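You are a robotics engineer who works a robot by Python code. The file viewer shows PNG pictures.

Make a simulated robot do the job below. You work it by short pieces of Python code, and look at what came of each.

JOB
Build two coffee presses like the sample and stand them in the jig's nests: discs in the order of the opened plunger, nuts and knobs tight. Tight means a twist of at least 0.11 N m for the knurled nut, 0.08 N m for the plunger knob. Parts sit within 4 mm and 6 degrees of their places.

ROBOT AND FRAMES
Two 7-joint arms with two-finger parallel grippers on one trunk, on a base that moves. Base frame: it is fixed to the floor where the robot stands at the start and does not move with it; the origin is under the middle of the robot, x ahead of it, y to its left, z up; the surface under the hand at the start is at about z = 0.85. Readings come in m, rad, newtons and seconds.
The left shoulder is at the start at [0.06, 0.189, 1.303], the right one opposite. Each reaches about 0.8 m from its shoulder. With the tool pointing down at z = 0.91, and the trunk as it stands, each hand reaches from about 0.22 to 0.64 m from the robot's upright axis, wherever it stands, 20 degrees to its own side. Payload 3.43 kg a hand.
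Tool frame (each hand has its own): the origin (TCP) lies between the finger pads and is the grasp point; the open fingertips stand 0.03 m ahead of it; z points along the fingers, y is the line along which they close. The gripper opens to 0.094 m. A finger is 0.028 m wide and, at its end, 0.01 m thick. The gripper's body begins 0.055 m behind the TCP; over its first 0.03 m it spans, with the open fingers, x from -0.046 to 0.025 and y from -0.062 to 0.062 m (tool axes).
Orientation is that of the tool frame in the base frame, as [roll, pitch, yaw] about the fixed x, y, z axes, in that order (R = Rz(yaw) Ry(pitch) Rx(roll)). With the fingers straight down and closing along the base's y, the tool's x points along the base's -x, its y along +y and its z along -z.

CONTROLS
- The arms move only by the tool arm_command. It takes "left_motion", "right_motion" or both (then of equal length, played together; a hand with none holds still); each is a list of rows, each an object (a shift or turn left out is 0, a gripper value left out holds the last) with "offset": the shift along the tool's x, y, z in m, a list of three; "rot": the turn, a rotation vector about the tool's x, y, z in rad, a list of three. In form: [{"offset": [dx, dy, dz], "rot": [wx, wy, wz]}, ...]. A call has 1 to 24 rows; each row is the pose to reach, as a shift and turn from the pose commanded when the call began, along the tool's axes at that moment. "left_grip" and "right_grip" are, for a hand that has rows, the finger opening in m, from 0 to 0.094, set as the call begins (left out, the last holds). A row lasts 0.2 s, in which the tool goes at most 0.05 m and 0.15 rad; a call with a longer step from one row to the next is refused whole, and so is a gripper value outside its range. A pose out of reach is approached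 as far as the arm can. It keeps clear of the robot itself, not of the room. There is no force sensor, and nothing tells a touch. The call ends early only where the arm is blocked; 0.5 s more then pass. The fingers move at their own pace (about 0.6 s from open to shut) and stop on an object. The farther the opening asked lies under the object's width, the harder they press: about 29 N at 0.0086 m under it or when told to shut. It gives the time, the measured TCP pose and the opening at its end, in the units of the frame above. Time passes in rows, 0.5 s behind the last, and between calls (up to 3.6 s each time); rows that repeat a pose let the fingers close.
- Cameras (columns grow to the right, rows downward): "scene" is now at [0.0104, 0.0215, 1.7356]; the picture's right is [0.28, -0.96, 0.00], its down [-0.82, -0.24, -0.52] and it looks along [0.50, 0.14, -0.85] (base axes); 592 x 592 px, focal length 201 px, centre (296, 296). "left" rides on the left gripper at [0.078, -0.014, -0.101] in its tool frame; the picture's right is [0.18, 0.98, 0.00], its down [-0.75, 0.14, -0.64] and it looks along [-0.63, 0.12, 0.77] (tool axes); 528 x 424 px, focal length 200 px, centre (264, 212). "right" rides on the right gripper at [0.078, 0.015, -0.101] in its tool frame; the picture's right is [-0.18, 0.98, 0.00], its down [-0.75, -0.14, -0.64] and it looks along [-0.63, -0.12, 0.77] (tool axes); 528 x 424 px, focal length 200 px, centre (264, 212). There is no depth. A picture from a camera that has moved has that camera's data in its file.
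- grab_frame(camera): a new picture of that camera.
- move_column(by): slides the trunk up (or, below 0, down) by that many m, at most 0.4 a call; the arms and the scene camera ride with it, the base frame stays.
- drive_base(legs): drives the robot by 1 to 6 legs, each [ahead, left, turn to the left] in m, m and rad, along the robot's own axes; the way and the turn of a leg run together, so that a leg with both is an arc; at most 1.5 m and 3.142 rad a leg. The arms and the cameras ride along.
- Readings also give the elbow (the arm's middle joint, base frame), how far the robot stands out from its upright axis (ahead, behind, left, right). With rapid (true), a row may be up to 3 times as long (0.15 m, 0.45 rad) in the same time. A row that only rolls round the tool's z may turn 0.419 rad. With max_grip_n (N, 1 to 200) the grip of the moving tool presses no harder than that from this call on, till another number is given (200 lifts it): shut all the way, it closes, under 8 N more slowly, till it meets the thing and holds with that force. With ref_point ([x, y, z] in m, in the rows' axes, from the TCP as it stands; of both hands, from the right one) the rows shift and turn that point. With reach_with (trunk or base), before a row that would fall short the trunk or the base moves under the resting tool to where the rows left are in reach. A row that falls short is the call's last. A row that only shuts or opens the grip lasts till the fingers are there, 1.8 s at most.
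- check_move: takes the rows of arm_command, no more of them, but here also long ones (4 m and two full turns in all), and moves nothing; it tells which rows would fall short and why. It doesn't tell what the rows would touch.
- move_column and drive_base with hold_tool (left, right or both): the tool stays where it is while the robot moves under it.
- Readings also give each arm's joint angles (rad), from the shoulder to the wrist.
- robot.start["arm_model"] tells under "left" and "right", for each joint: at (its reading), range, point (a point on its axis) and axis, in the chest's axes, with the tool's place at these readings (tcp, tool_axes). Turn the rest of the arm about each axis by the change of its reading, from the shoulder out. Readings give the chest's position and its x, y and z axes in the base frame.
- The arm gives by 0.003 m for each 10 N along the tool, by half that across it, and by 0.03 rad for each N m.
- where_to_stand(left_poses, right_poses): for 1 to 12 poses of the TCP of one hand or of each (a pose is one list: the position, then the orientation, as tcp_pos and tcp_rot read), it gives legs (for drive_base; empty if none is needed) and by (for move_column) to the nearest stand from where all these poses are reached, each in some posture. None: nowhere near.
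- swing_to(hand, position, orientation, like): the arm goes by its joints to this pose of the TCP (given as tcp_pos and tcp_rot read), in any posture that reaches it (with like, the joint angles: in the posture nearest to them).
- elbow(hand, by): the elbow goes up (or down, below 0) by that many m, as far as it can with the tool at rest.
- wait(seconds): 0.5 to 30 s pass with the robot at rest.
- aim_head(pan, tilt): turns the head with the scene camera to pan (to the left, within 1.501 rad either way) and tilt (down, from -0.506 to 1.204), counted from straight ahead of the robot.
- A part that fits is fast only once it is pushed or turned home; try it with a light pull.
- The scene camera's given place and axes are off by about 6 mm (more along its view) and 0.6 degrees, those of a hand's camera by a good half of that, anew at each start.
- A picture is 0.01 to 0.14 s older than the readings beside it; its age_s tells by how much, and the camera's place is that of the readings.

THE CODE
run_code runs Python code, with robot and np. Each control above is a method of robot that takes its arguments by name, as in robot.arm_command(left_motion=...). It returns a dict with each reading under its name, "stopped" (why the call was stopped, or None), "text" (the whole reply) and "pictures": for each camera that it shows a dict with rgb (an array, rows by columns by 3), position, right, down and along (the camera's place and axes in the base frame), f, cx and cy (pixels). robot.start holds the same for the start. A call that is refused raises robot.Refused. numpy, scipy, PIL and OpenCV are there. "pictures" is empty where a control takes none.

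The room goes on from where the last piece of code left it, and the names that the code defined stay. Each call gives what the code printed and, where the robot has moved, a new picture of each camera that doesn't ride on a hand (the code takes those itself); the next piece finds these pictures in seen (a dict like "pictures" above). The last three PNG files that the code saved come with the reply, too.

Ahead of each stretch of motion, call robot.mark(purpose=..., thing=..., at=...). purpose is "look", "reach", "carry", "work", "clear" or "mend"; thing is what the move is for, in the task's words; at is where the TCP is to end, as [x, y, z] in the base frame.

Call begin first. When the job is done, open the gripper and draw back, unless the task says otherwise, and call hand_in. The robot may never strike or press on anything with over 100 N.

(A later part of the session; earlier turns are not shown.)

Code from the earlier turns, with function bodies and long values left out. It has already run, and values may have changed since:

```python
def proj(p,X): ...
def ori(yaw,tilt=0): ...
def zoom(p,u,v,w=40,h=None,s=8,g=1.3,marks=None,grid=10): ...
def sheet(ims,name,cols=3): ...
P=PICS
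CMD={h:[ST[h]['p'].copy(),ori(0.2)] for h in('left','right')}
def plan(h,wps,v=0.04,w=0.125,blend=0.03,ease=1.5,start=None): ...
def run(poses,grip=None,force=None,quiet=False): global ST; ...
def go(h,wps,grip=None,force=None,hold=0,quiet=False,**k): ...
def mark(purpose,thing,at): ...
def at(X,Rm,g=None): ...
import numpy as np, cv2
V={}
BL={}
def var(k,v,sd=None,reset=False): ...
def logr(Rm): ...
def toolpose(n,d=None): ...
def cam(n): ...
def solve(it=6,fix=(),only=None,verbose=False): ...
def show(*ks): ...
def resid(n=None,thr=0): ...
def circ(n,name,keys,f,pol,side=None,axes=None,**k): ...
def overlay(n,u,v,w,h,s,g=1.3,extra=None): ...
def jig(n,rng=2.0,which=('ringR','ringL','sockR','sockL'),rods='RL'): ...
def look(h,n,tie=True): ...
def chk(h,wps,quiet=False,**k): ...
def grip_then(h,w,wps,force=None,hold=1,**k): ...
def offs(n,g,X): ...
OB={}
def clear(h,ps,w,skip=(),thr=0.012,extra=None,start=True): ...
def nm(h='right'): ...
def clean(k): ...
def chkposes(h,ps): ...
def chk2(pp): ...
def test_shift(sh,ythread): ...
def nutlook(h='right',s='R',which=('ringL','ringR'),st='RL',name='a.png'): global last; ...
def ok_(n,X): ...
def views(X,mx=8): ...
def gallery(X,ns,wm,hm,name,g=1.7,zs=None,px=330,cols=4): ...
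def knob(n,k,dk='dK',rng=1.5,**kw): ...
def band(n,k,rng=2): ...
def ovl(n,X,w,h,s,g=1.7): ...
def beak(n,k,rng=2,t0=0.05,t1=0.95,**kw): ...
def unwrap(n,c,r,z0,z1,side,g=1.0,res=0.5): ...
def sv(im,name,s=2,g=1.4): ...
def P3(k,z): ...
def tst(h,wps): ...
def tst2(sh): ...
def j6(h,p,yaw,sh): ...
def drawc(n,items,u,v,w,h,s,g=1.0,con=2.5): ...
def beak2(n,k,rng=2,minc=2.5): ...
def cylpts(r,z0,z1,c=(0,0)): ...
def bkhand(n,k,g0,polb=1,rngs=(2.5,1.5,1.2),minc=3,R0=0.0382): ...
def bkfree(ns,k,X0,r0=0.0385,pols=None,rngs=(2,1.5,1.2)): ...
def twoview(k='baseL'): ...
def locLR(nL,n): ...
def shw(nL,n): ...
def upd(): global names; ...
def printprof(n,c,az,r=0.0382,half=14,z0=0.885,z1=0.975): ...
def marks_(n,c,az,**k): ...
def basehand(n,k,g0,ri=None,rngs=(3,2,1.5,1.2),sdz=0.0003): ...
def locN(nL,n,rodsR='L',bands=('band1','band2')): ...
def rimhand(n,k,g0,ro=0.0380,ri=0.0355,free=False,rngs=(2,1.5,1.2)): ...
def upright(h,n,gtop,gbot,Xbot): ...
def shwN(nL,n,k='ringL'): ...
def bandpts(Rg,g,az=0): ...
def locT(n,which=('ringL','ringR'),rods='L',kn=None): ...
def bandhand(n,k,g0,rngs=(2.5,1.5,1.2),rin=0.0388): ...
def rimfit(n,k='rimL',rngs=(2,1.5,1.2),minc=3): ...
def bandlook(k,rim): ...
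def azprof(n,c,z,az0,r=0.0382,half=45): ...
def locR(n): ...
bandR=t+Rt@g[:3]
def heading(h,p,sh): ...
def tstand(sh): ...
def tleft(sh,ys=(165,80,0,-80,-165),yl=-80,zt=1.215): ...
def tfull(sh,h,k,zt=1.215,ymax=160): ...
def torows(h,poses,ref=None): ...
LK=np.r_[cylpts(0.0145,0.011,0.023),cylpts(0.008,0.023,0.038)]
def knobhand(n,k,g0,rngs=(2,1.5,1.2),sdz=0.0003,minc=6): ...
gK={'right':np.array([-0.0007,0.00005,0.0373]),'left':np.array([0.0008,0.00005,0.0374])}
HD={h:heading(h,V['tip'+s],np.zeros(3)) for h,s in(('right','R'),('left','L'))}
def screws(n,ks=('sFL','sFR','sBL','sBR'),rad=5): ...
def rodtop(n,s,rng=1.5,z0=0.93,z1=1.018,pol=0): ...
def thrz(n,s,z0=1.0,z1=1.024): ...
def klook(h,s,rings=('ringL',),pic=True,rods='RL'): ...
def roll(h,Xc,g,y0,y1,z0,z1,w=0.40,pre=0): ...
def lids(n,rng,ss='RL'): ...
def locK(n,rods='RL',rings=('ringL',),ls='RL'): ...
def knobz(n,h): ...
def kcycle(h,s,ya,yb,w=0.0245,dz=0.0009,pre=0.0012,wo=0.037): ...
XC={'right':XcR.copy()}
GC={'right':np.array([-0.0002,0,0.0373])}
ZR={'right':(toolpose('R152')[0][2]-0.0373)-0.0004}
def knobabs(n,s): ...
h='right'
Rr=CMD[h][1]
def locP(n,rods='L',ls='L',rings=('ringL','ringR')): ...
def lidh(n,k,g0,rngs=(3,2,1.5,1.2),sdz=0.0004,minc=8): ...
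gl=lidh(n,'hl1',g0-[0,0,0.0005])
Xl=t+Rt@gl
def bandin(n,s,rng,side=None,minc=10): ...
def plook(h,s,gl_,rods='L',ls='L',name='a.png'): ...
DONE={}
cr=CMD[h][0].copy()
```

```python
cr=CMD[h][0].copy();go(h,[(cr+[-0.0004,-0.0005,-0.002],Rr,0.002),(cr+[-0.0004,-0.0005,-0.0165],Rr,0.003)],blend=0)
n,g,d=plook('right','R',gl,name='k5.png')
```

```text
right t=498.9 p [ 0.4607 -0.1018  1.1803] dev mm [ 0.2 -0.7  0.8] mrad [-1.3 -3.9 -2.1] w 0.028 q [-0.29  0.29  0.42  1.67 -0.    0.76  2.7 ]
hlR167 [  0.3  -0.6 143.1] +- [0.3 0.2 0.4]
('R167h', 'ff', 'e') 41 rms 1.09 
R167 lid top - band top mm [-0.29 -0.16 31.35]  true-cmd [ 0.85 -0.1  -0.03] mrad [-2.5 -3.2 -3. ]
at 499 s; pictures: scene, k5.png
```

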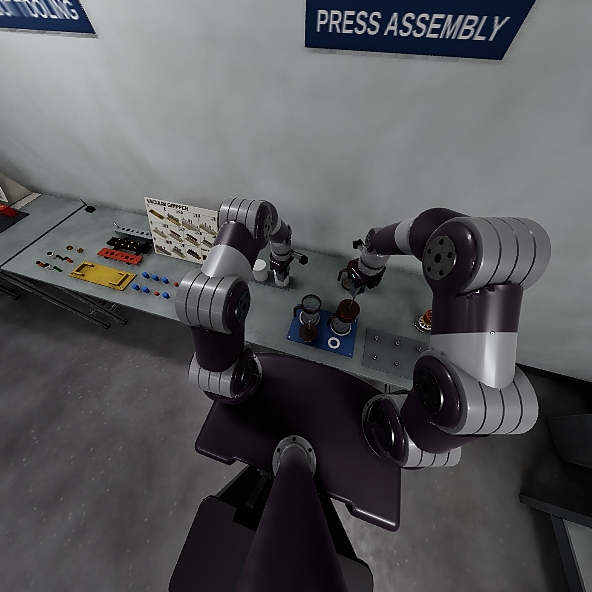

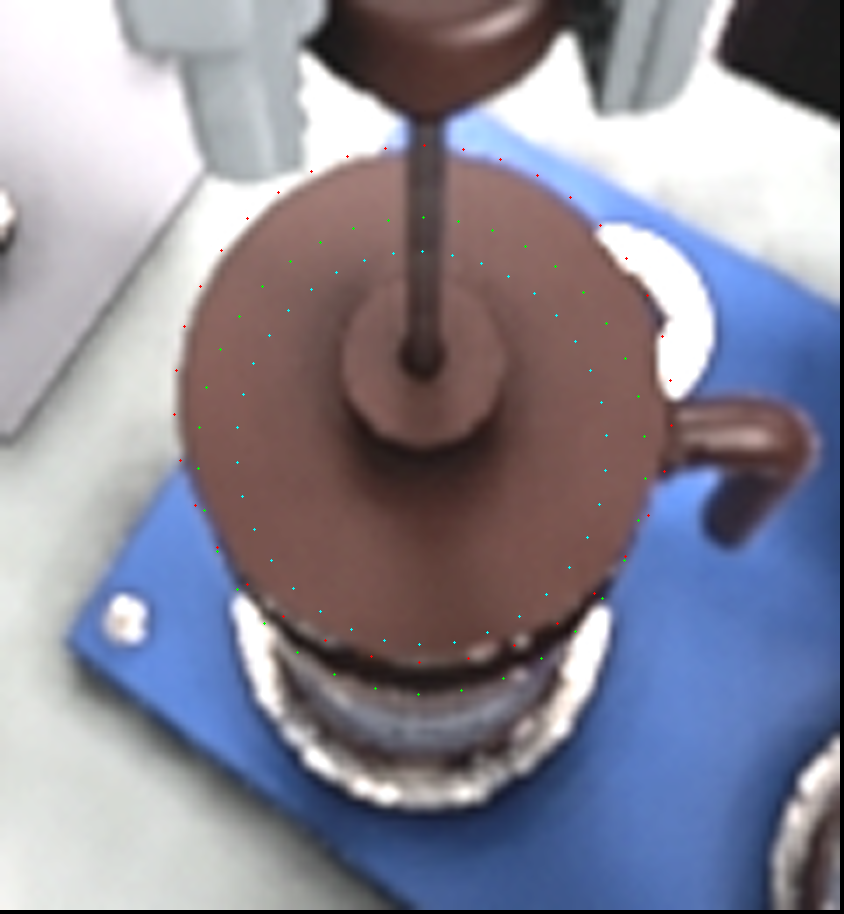

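```python
cr=CMD[h][0].copy();mark('work','plunger',np.r_[cr[:2],1.063]);go(h,[(cr+[0.0002,0.0001,-0.012],Rr,0.006),(cr+[0.0002,0.0001,-0.036],Rr,0.005)],blend=0)
def lidabs(n,s,z0=1.0095):
    k='la'+n;clean(k);var(k,np.r_[V['bd'+s],z0],[0.001,0.001,0.005],reset=True)
    for rng in(4,2.5,1.5):
        circ(n,'laf',[k],lambda g:(g,V['dLid'][1]),-1,'far',rng=rng,minc=10);solve(4,only=[k])
    BL.pop((n,'laf','e'),None);return np.round((V[k]-np.r_[V['bd'+s],1.005])*1e3,2)
n=nm(h);look(h,n);locP(n);print(n,'lid top - band top',lidabs(n,'R'));t,Rt=toolpose(n);print('true-cmd',np.round((t-CMD[h][0])*1e3,2))
it=[(V['la'+n].copy(),0.042,(255,0,0)),(np.r_[V['bd'+'R'],1.0095],0.0417,(0,255,0))]
u=proj(cam(n),np.r_[V['bdR'],1.01]);sheet([drawc(n,it,u[0],u[1]+8,150,150,6,con=2)],'k6.png',1)
```

```text
right t=500.9 p [ 0.4622 -0.1016  1.1425] dev mm [ 1.5 -0.6 -1. ] mrad [-1.3 -3.9 -2.1] w 0.028 q [-0.3   0.34  0.47  1.66 -0.    0.66  2.7 ]
R168 lid top - band top [-0.14 -0.27  7.88]
true-cmd [ 0.85 -0.17 -0.11]
at 501 s; pictures: scene, k6.png
```

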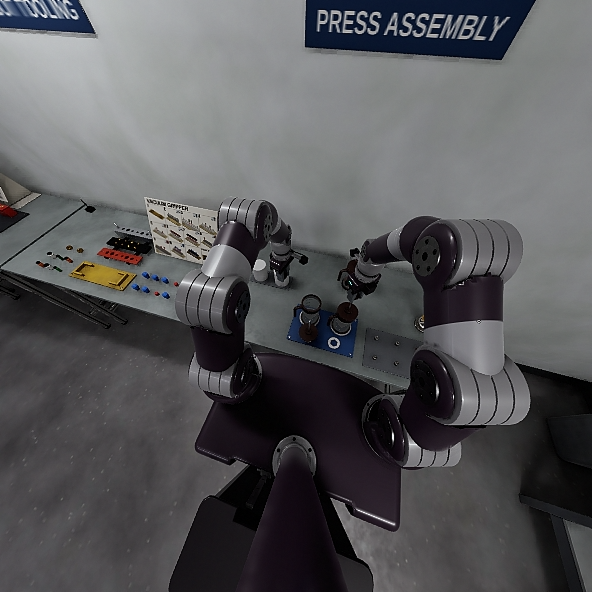

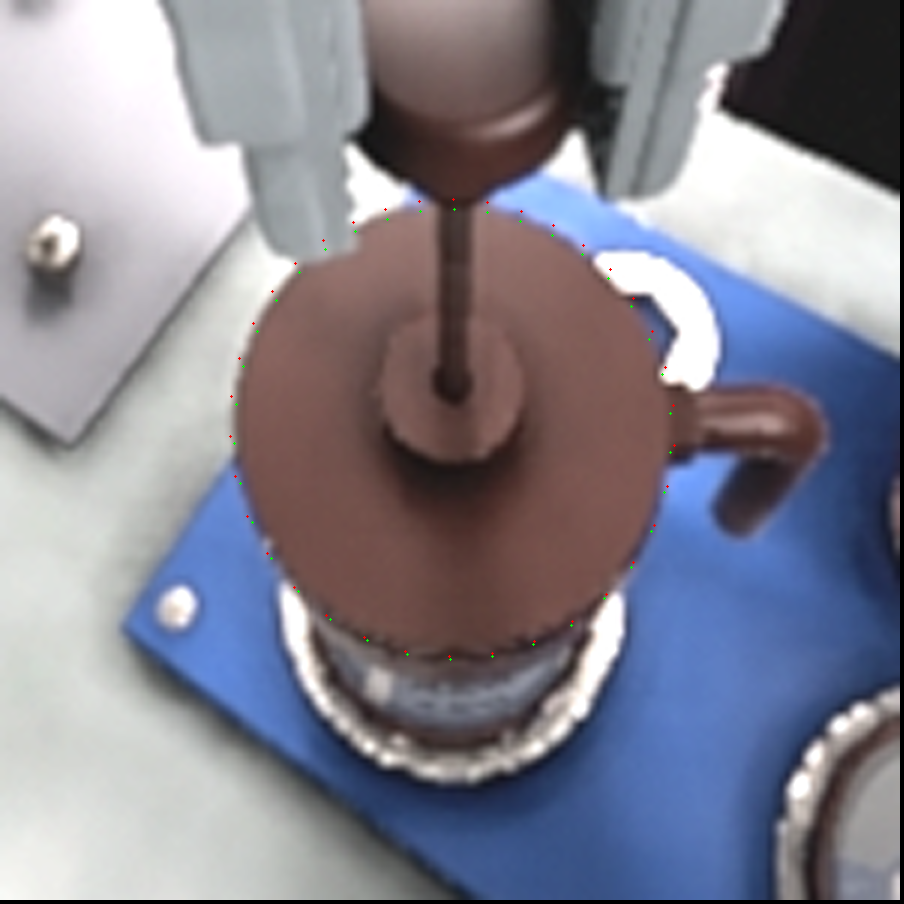

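```python
cr=CMD[h][0].copy();wps=[(np.r_[cr[:2],1.072],Rr,0.015),(np.r_[cr[:2],1.0615],Rr,0.004)]
if chk(h,wps,blend=0):
    go(h,wps,blend=0)
    n=nm(h);look(h,n);locP(n);print(n,'lid top - band top',lidabs(n,'R'));t,Rt=toolpose(n);print('true-cmd',np.round((t-CMD[h][0])*1e3,2),'knob top',(t+Rt@[0,0,0.037-0.026])[2]);sv(P[n]['rgb'],'c.png')
```

```text
9 rows: every row is in reach
right t=502.8 p [ 0.4629 -0.1029  1.0621] dev mm [ 2.1 -1.9  0.6] mrad [-1.3 -3.9 -2.1] w 0.028 q [-0.29  0.51  0.55  1.6  -0.    0.48  2.7 ]
R169 lid top - band top [ 0.58 -0.42  7.12]
true-cmd [ 1.85 -0.58  1.48] knob top 1.0519837643026533
at 503 s; pictures: scene, c.png
```

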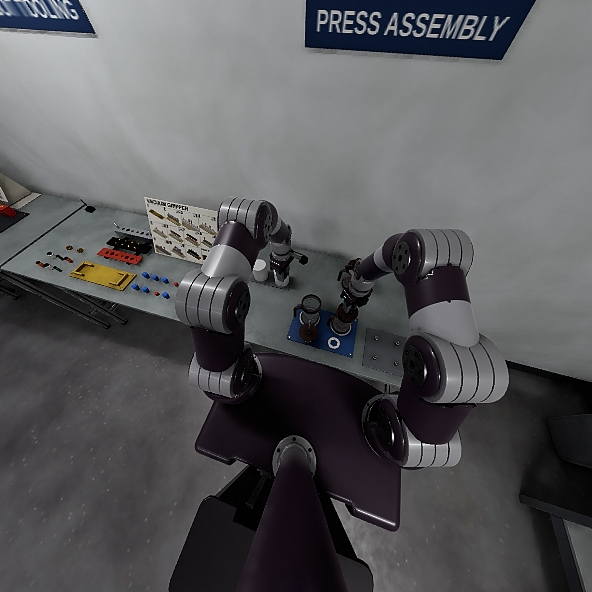

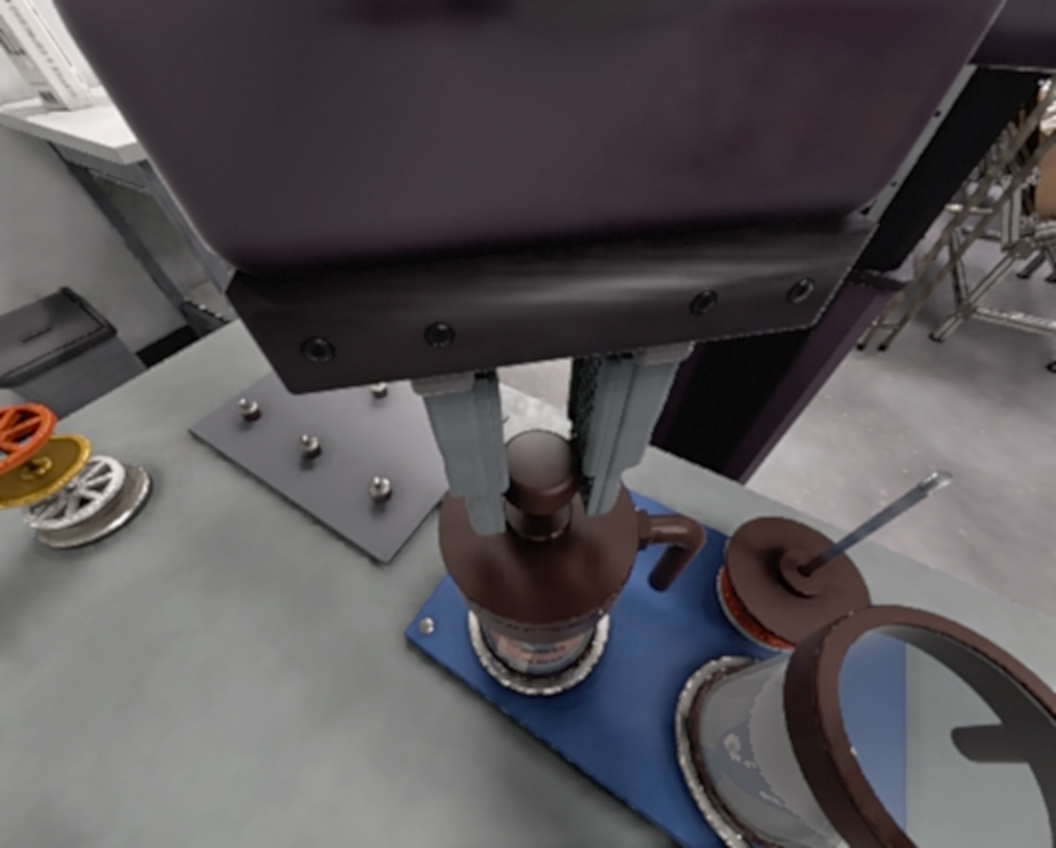

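```python
cr=CMD[h][0].copy();go(h,[(cr+[-0.0006,0.0003,-0.0025],Rr,0.002)],blend=0)
n=nm(h);look(h,n);locP(n);print(n,'lid top - band top',lidabs(n,'R'));t,Rt=toolpose(n);print('true-cmd',np.round((t-CMD[h][0])*1e3,2),'knob top',(t+Rt@[0,0,0.037-0.026])[2])
it=[(np.r_[V['bdR'],1.0095],0.0417,(0,255,0)),(np.r_[V['bdR'],1.005],0.0417,(255,0,0)),(np.r_[V['bdR'],0.982],0.0417,(0,255,255)),(np.r_[V['bdR'],1.0185],0.013,(255,255,0))]
u=proj(cam(n),np.r_[V['bdR'],1.0]);sheet([drawc(n,it,u[0],u[1]+8,150,150,6,con=2.5),drawc(n,[],u[0],u[1]+8,150,150,6,con=2.5)],'k7.png',2)
# plan: right hand leaves, left hand brings its knob over the left rod
OB['bkR']=(*V['bdR'],0.0417,1.011);OB['knR']=(*V['bdR'],0.0145,1.053);OB['hubRR']=(*V['bdR'],0.0135,1.02)
cr=CMD['right'][0].copy();hl='left';YAL=HD['left']+162;YBL=HD['left']-162
wr=[(cr+[0,0,0.036],Rr,0.02),([0.47,-0.27,1.115],ori(-137.5+60))]
pr=[tuple(CMD['right'])]+plan('right',wr,v=0.04,w=0.138,blend=0.02);clear('right',pr,0.05,thr=0.03)
peL=at(V['tipL']+[0,0,0.008],ori(YAL),gK['left'])
wl=[([0.41,0.10,1.085],ori(YAL-20)),(peL[0],peL[1],0.02)]
pl=[tuple(CMD['left'])]*5+plan('left',wl,v=0.035,w=0.138,blend=0.03);clear('left',pl,0.03,thr=0.04,extra=LK)
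n_=max(len(pl),len(pr));pp={'left':pl+[pl[-1]]*(n_-len(pl)),'right':pr+[pr[-1]]*(n_-len(pr))};print(len(pl),len(pr))
print('hand distance',np.round([np.linalg.norm((a[0]-b[0])[:2]) for a,b in zip(pp['left'],pp['right'])],3));ok=chk2(pp)
```

```text
right t=503.4 p [ 0.4625 -0.1015  1.0613] dev mm [ 2.3 -0.8  2.3] mrad [-1.4 -6.7 -2.1] w 0.028 q [-0.29  0.51  0.55  1.6  -0.01  0.47  2.7 ]
R170 lid top - band top [ 0.73 -0.25  7.23]
true-cmd [ 1.85 -0.74  3.84] knob top 1.0518414383591215
clear: {'finger-bkR': (np.float64(18.0), 0), 'finger-hR': (np.float64(27.1), 0), 'finger-knR': (np.float64(9.2), 0), 'finger-hubRR': (np.float64(13.6), 0)}
clear: {'load-hL': (np.float64(38.3), 11), 'finger-rodL': (np.float64(16.9), 14), 'load-rodL': (np.float64(6.8), 15)}
16 12
hand distance [0.297 0.297 0.298 0.308 0.328 0.343 0.346 0.351 0.356 0.363 0.37  0.364 0.35  0.337 0.324 0.32 ]
16 every row is in reach
at 504 s; pictures: scene, k7.png
```

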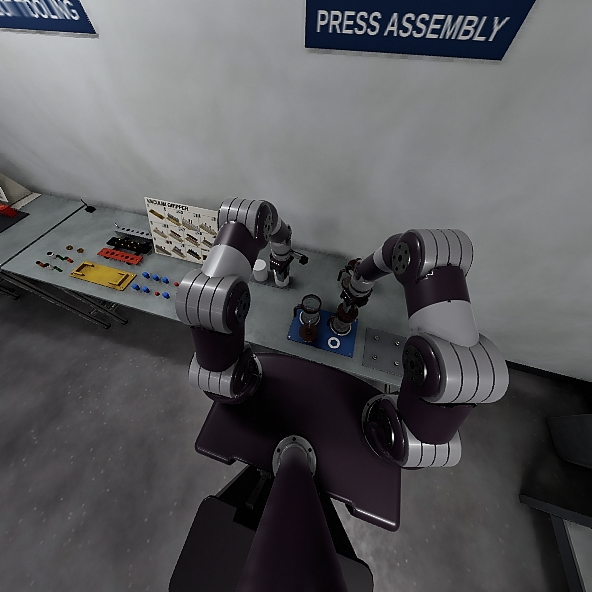

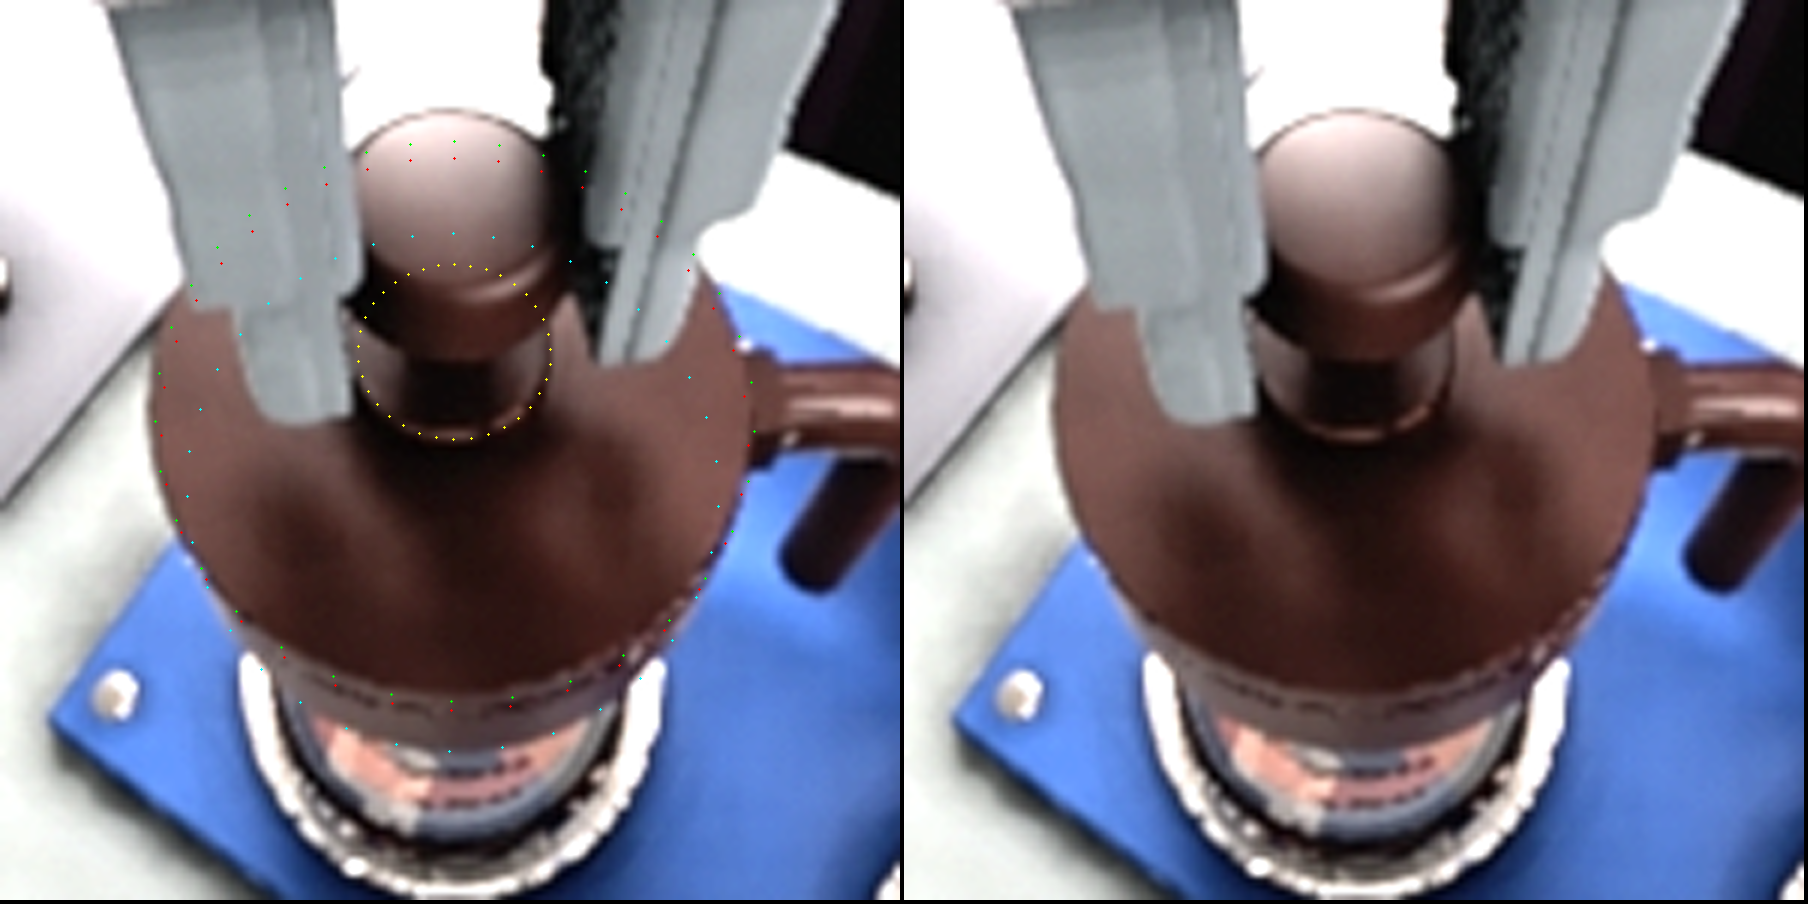

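```python
DONE['R']=True
mark('carry','plunger knob',peL[0]-[0,0,0.013]);run(pp,{'right':0.05})
nL,n=twoview();sv(P[n]['rgb'],'c.png');sv(P[nL]['rgb'],'b.png')
```

```text
left t=508.1 p [0.3717 0.0329 1.0736] dev mm [ 2.7 -0.9  1.8] mrad [2.5 1.8 0.8] w 0.0284 q [-0.43  0.13  0.91  1.7  -0.    0.4   2.83]
right t=508.1 p [ 0.4718 -0.2704  1.1153] dev mm [ 1.8 -0.4  0.3] mrad [-2.9 -5.4  2. ] w 0.05 q [ 0.14  0.38  0.51  1.66 -0.    0.58  1.22]
L171 R172
at 508 s; pictures: scene, c.png, b.png
```

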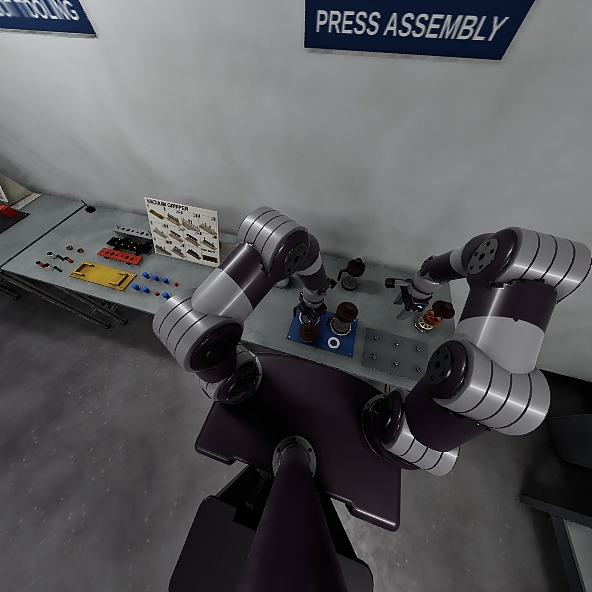

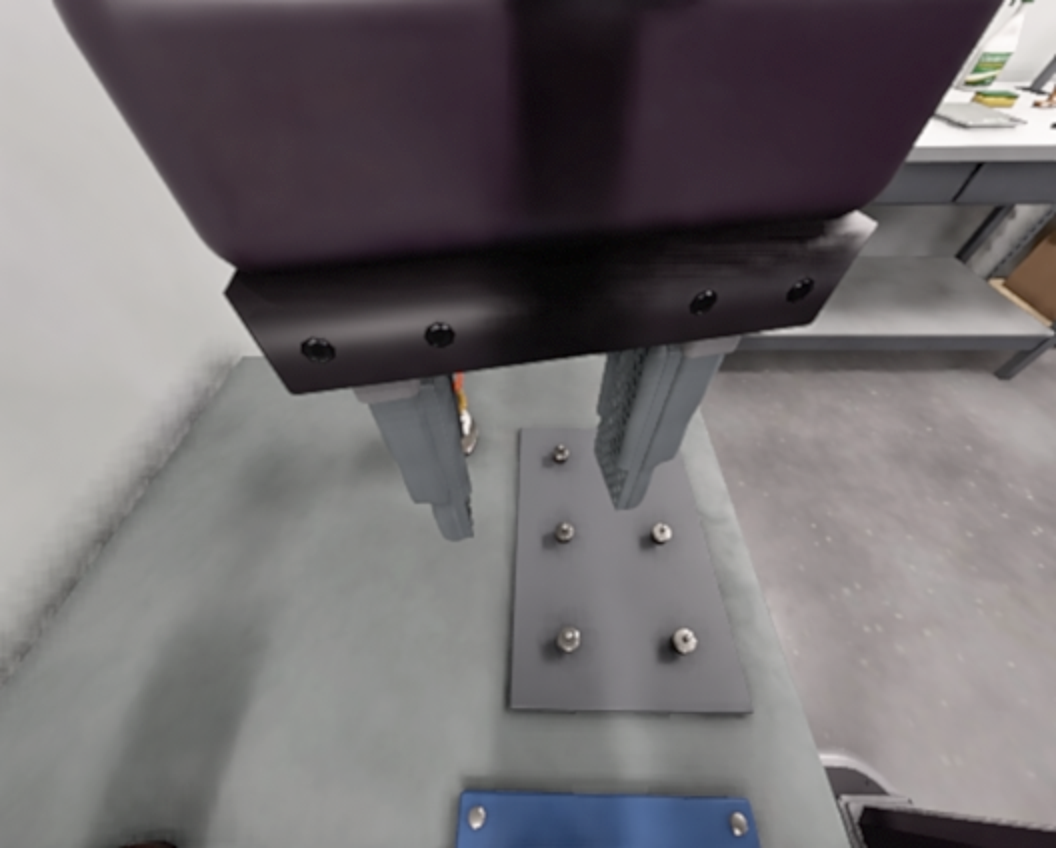

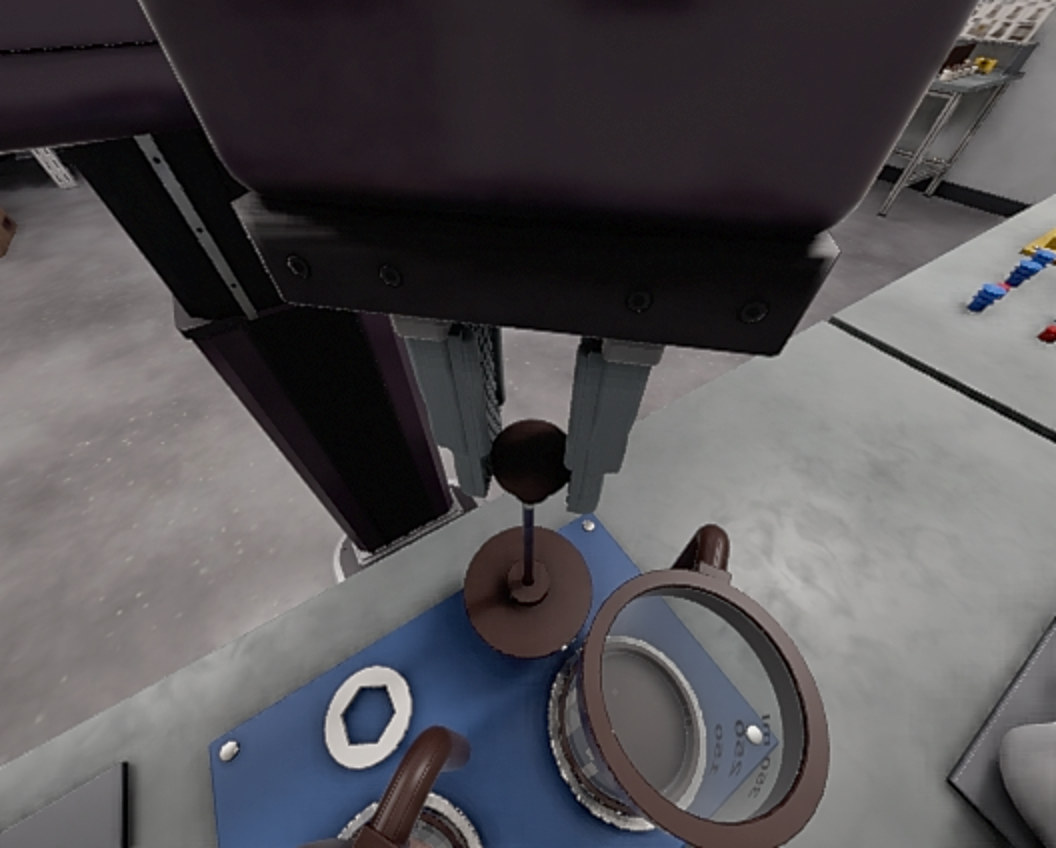

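```python
def locK(n,rods='L',rings=('ringL',),ls='L'):
    for rng in(3,2,1.5):
        o=screws(n);jig(n,rng,which=tuple(rings)+('sockR',),rods='L');lids(n,min(rng,2),'L')
        for k in rings: BL.pop((n,k+'i','e'),None)
        solve(4,only=['d_'+n])
h='left';n=nL;locK(n);resid(n);show('d_'+n)
d=offs(n,gK[h],V['tipL']);t,Rt=toolpose(n);Xk=t+Rt@gK[h];print(thrz(n,'L'));knobhand(n,'hk'+n,gK[h])
rod=np.array([V['tipL']-[0,0,z] for z in np.arange(0,0.11,0.004)]);u=proj(cam(n),Xk)
sheet([drawc(n,[(rod,0,(255,0,0)),(Xk,0.0075,(0,255,0))],u[0],u[1]+20,80,130,7,con=1.8),overlay(n,250,330,300,190,4,1.5)],'k8.png',2)
```

```text
('L171', 'cmd', 'c') 6 rms 1.25 [ 2.9 -0.5  0.8  0.3  0.1  0.3]
('L171', 'sFR', 'pt') 2 rms 1.55 [ 2.2 -0. ]
('L171', 'sBL', 'pt') 2 rms 0.84 [-1.   0.6]
('L171', 'ringLo', 'e') 57 rms 0.76 
('L171', 'sockR', 'e') 72 rms 0.81 
('L171', 'rodL1', 'e') 30 rms 0.68 
('L171', 'rodL-1', 'e') 33 rms 0.58 
('L171', 'ldL', 'e') 38 rms 0.42 
d_L171 [ 0.8 -0.1  0.2 -1.1 -0.6  0.4] +- [0.2 0.2 0.3 1.  1.1 0.8]
part-target mm [ 3.41 -0.62  8.98]  true-cmd mm [ 3.41 -0.62  0.98] mrad [1.  0.4 0.9]
(1.0156, 23.6)
hkL171 [ 1.7  0.1 37.1  4.5 -0.3] +- [ 0.2  0.2  0.3 10.3  7.5]
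at 508 s; pictures: none, as the robot has not moved
```

```python
cl=CMD[h][0].copy();Rl=CMD[h][1]
go(h,[(cl+[-0.0027,0.0003,-0.0062],Rl,0.003)],blend=0)
def klook(h,s,name):
    n=nm(h);look(h,n);locK(n);d=offs(n,gK[h],V['tip'+s]);t,Rt=toolpose(n);Xk=t+Rt@gK[h]
    rod=np.array([V['tip'+s]-[0,0,z] for z in np.arange(0,0.11,0.004)]);u=proj(cam(n),Xk)
    sheet([drawc(n,[(rod,0,(255,0,0)),(Xk,0.0075,(0,255,0))],u[0],u[1]+8,80,100,9,con=1.8)],name,1);print(n);return n,d
n,d=klook('left','L','k9.png')
```

```text
left t=509.2 p [0.3702 0.0322 1.0665] dev mm [ 3.9 -1.8  0.9] mrad [1.1 0.3 0.8] w 0.0284 q [-0.44  0.14  0.92  1.7  -0.01  0.38  2.84]
part-target mm [ 1.03 -0.71  3.02]  true-cmd mm [ 3.73 -1.01  1.22] mrad [ 0.3 -0.1  0.7]
L173
at 509 s; pictures: scene, k9.png
```

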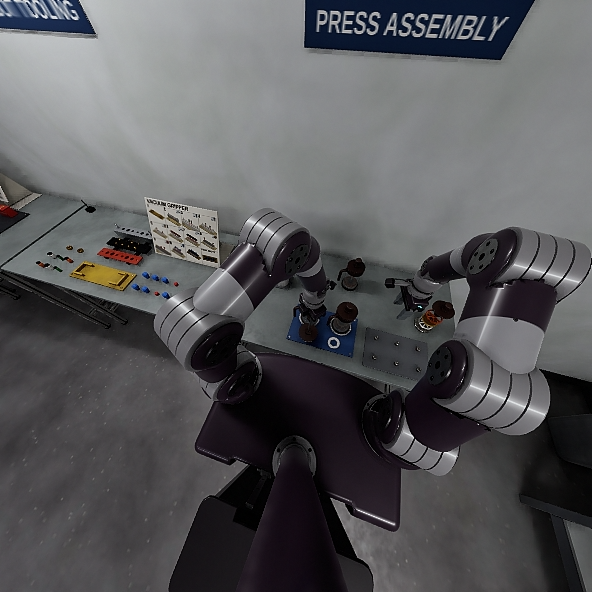

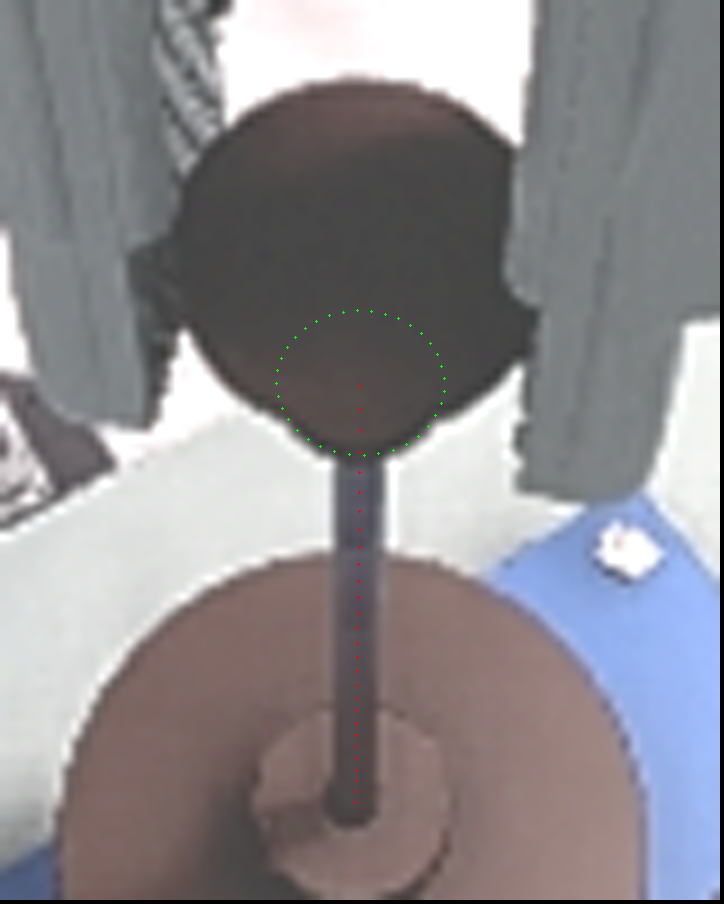

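```python
gK['left']=np.array([0.0012,0.00005,0.0373]);cl=CMD[h][0].copy()
go(h,[(cl+[-0.0013,0.001,-0.001],Rl,0.0015),(cl+[-0.0013,0.001,-0.0062],Rl,0.002)],blend=0)
n,d=klook('left','L','k10.png');knobhand(n,'hk'+n,gK[h])
```

```text
left t=510.4 p [0.3686 0.0323 1.0599] dev mm [ 3.6 -2.7  0.5] mrad [2.5 1.8 0.8] w 0.0284 q [-0.44  0.15  0.93  1.7  -0.01  0.36  2.84]
part-target mm [-0.15 -0.35 -4.  ]  true-cmd mm [ 3.55 -1.38  0.3 ] mrad [1.5 2.  0.5]
L174
hkL174 [ 1.8  0.1 37.   6.3  0.2] +- [ 0.2  0.2  0.3 10.3  7.5]
at 510 s; pictures: scene, k10.png
```

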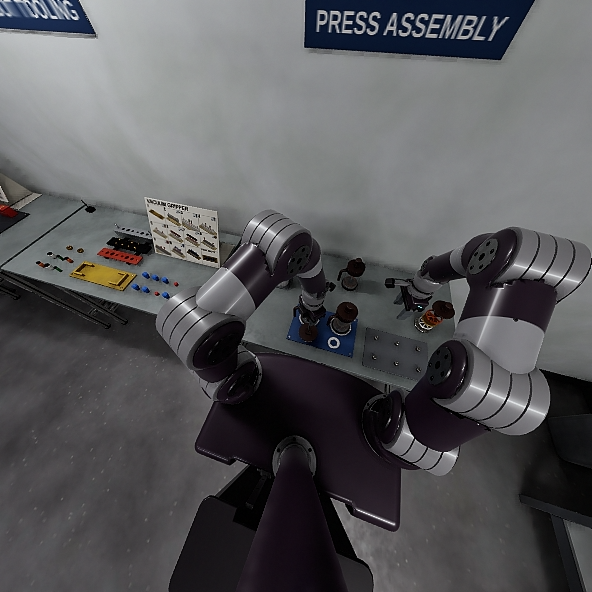

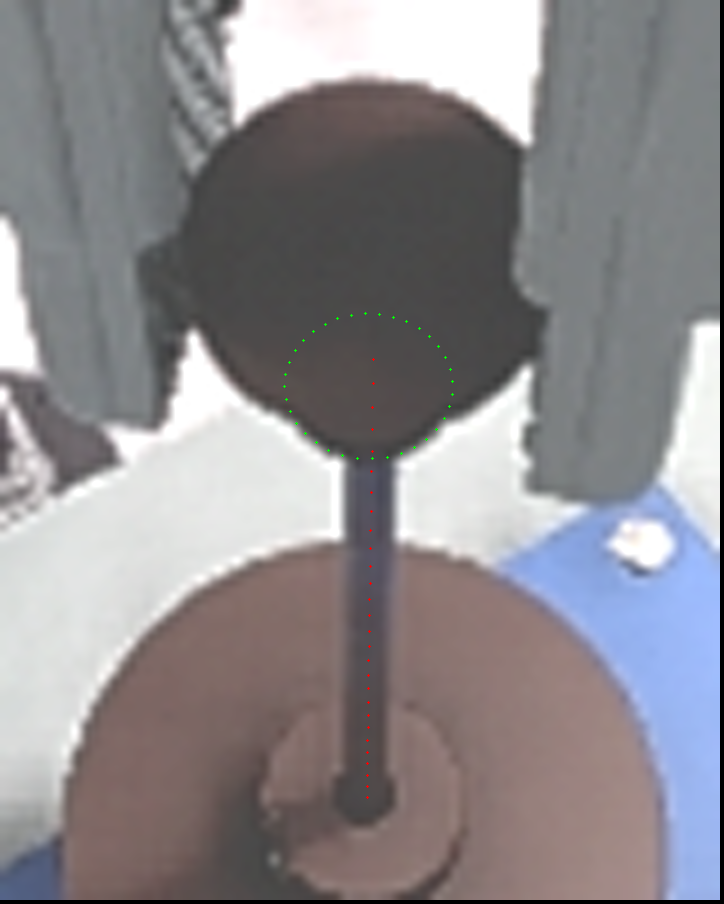

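```python
cl=CMD[h][0].copy();g_=np.array([0.0012,0,0.0373])
p1=plan(h,[(cl+[0.0001,0.0002,-0.0036],Rl,0.002)],blend=0);XcL=p1[-1][0]+p1[-1][1]@g_
ps=p1+roll(h,XcL,g_,YAL,YBL,XcL[2],XcL[2]-0.0005);print(len(ps),chkposes(h,ps));m=clear(h,ps,0.03,thr=0.04,skip=('rodL',))
if m>0.01:
    mark('work','plunger knob',ps[-1][0]);run({h:ps});n,d=klook('left','L','k11.png');print('knob',knobabs(n,'L'),knobabs('L174','L'));sv(P[n]['rgb'],'b.png');nL1=n
```

```text
19 every row is in reach
clear: {'finger-bkL': (np.float64(29.9), 12)}
left t=514.6 p [0.3679 0.0322 1.0575] dev mm [ 3.1 -2.3  2.2] mrad [3.7 0.6 2.5] w 0.0284 q [-0.44  0.18  0.91  1.72 -0.01  0.35 -2.81]
part-target mm [-0.21 -0.27 -6.35]  true-cmd mm [ 3.37 -1.48  2.05] mrad [ 1.8 -0.4  1.9]
L175
knob -7.02 -3.83
at 515 s; pictures: scene, k11.png, b.png
```

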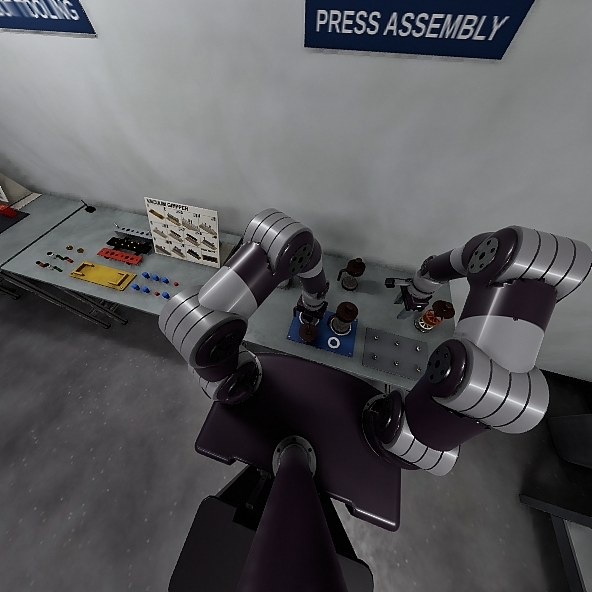

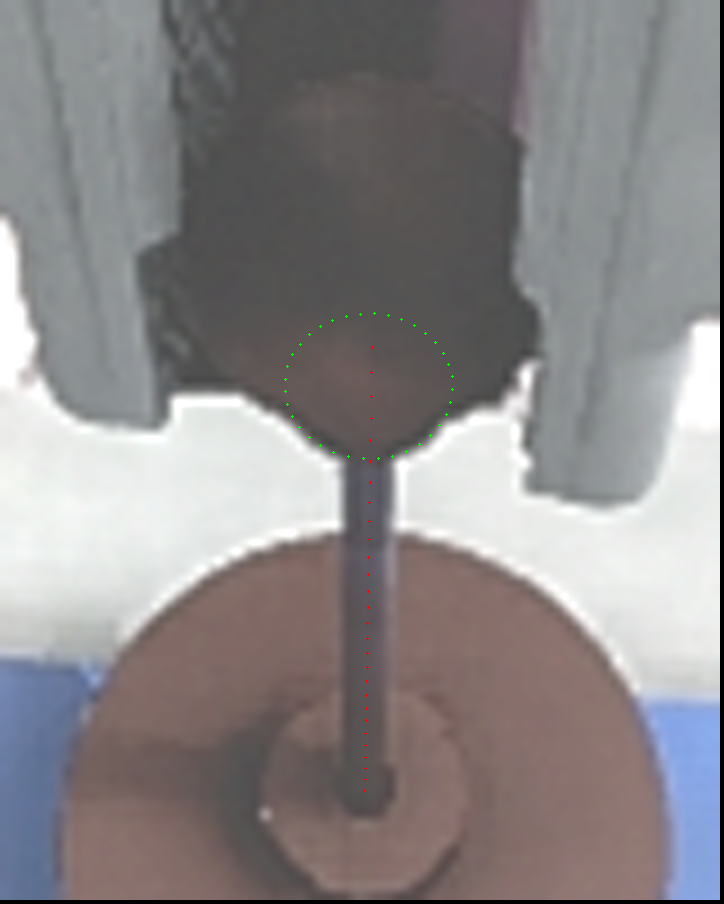

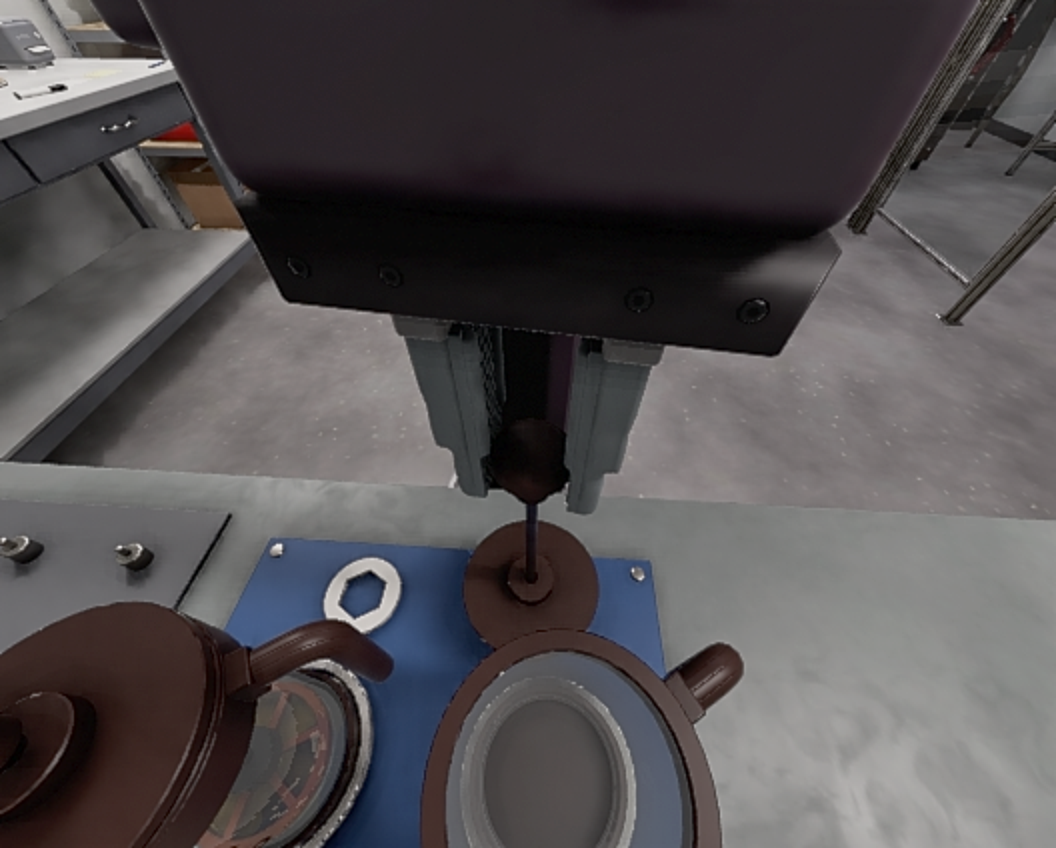

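```python
XC['left']=XcL.copy();GC['left']=np.array([0.0,0,0.0373]);ZR['left']=(toolpose(nL1)[0][2]-0.0373)-0.0006
def kcycle(h,s,ya,yb,w=0.0245,dz=0.0009,pre=0.0012,wo=0.037):
    Xc=XC[h];g=GC[h];z=(CMD[h][0]+CMD[h][1]@g)[2];zr=ZR[h]
    ps=[tuple(CMD[h])]+roll(h,Xc,g,yb,ya,z,zr);run({h:ps},{h:wo},quiet=True)
    n0=nm(h);look(h,n0);locK(n0)
    ps=[tuple(CMD[h])]+roll(h,Xc,g,ya,yb,zr,zr-dz,pre=pre);run({h:ps},{h:w})
    n1=nm(h);look(h,n1);locK(n1)
    t0,R0=toolpose(n0);t1,R1=toolpose(n1);print(n0,n1,'tool z open %.2f  after stroke %.2f  cmd %.2f'%(t0[2]*1e3,t1[2]*1e3,CMD[h][0][2]*1e3),'mrad',np.round(logr(R1@CMD[h][1].T)*1e3,1),'xy',np.round((t0-V['tip'+s])[:2]*1e3,1),np.round((t1-V['tip'+s])[:2]*1e3,1))
    return n0,n1
for i in range(3):
    n0,n1=kcycle('left','L',YAL,YBL);ZR['left']-=0.0009;print('   knob',knobabs(n0,'L'),knobabs(n1,'L'))
sheet([zoom(P[k],266,262,80,110,5,1.8) for k in('L174',n0,nL1,n1)],'k12.png',4)
```

```text
left t=522.8 p [0.3697 0.0325 1.0579] dev mm [ 3.7 -1.9  3.3] mrad [ 3.6 -0.4 -0.5] w 0.0286 q [-0.44  0.19  0.88  1.73 -0.01  0.34 -2.82]
L176 L177 tool z open 1057.21  after stroke 1056.60  cmd 1054.62 mrad [ 1.2 -0.6  0.3] xy [-0.4  0.4] [-0.4 -0.1]
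   knob -5.69 -7.58
left t=531.2 p [0.3686 0.0323 1.0536] dev mm [ 2.6 -2.1 -0.1] mrad [-0.6  0.1 -0.5] w 0.0286 q [-0.44  0.23  0.82  1.77 -0.    0.32 -2.82]
L178 L179 tool z open 1056.10  after stroke 1054.60  cmd 1053.72 mrad [-1.4 -1.2 -0.4] xy [-0.3  0.1] [-0.5  0. ]
   knob -6.47 -8.57
left t=539.5 p [0.3693 0.0317 1.0543] dev mm [ 3.3 -2.7  1.5] mrad [ 0.4 -0.  -2.5] w 0.0284 q [-0.43  0.24  0.8   1.79 -0.    0.32 -2.83]
L180 L181 tool z open 1055.01  after stroke 1054.35  cmd 1052.82 mrad [-1.4 -0.9 -0.5] xy [-0.2 -0. ] [-0.3  0. ]
   knob -7.49 -9.74
at 540 s; pictures: scene, k12.png
```

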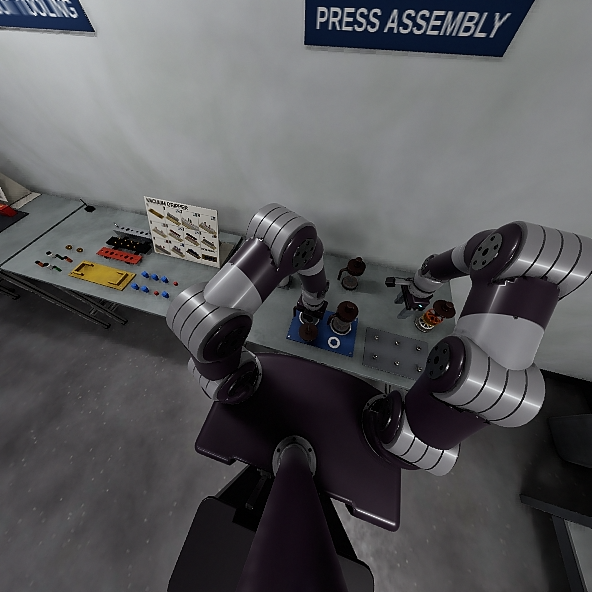

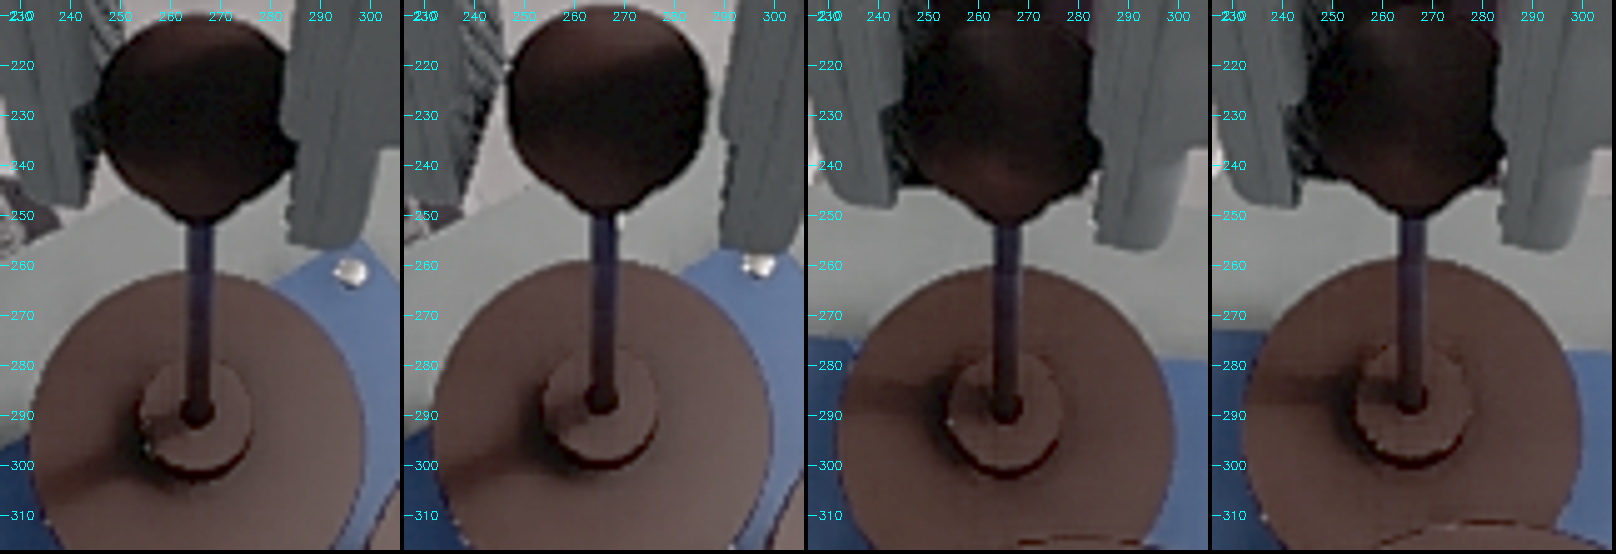

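```python
n0,n1=kcycle('left','L',YAL,YBL,w=0.024,dz=0.0005,pre=0.001);ZR['left']-=0.0005;print('   knob',knobabs(n0,'L'),knobabs(n1,'L'))
```

```text
left t=547.8 p [0.3697 0.0321 1.0531] dev mm [ 3.7 -2.3  0.6] mrad [1.1 4.9 6.5] w 0.0288 q [-0.43  0.26  0.77  1.8   0.    0.31 -2.82]
L182 L183 tool z open 1054.66  after stroke 1053.48  cmd 1052.52 mrad [1.  3.2 6.9] xy [-0.4  0.3] [0.3 0. ]
   knob -8.51 -10.35
at 548 s; pictures: scene
```

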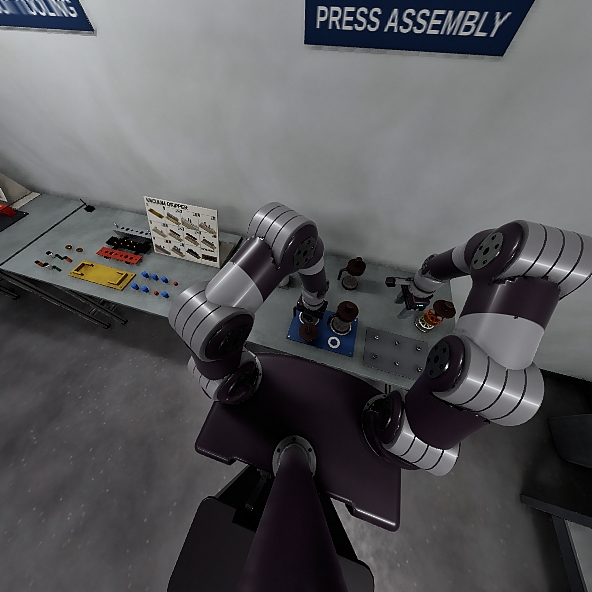

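```python
mark('work','plunger knob',CMD[h][0]);grip_then(h,0.034,[])
n=nm(h);look(h,n);locK(n);t1,R1=toolpose(n1);t2,R2=toolpose(n)
print(n,'spring-back mrad',np.round(logr(R2@R1.T)*1e3,1),'mm',np.round((t2-t1)*1e3,1),'knob',knobabs(n,'L'));nOpenL=n
print('tool xy - rod',np.round((t2+R2@[0,0,0.037]-V['tipL'])*1e3,2))
for rng in(2.5,1.5,1.2):
    for k in('L171','L173','L176','L178','L180','L182'): bandin(k,'L',rng)
    for k in('L175','L177','L179','L181','L183',n): bandin(k,'L',rng)
    solve(4,only=['bdL','dbd'])
show('bdL','dbd')
sheet([zoom(P[k],266,262,80,110,6,1.8) for k in(n1,n)]+[ovl(n,np.r_[V['bdL'],1.0],200,160,4)],'k13.png',3)
```

```text
left t=548.7 p [0.3691 0.0335 1.0525] dev mm [ 3.1 -0.9 -0. ] mrad [ 6.4 -1.7  5.5] w 0.0338 q [-0.44  0.26  0.78  1.8  -0.02  0.3  -2.8 ]
L184 spring-back mrad [ 3.6 -5.2 -2. ] mm [-0.1 -0.  -0.7] knob -10.29
tool xy - rod [  0.24   0.15 -10.57]
bdL [458.6  49.3] +- [0. 0.]
dbd [1004.2   34.5   41.7] +- [0.1 0.  0.2]
at 549 s; pictures: scene
```

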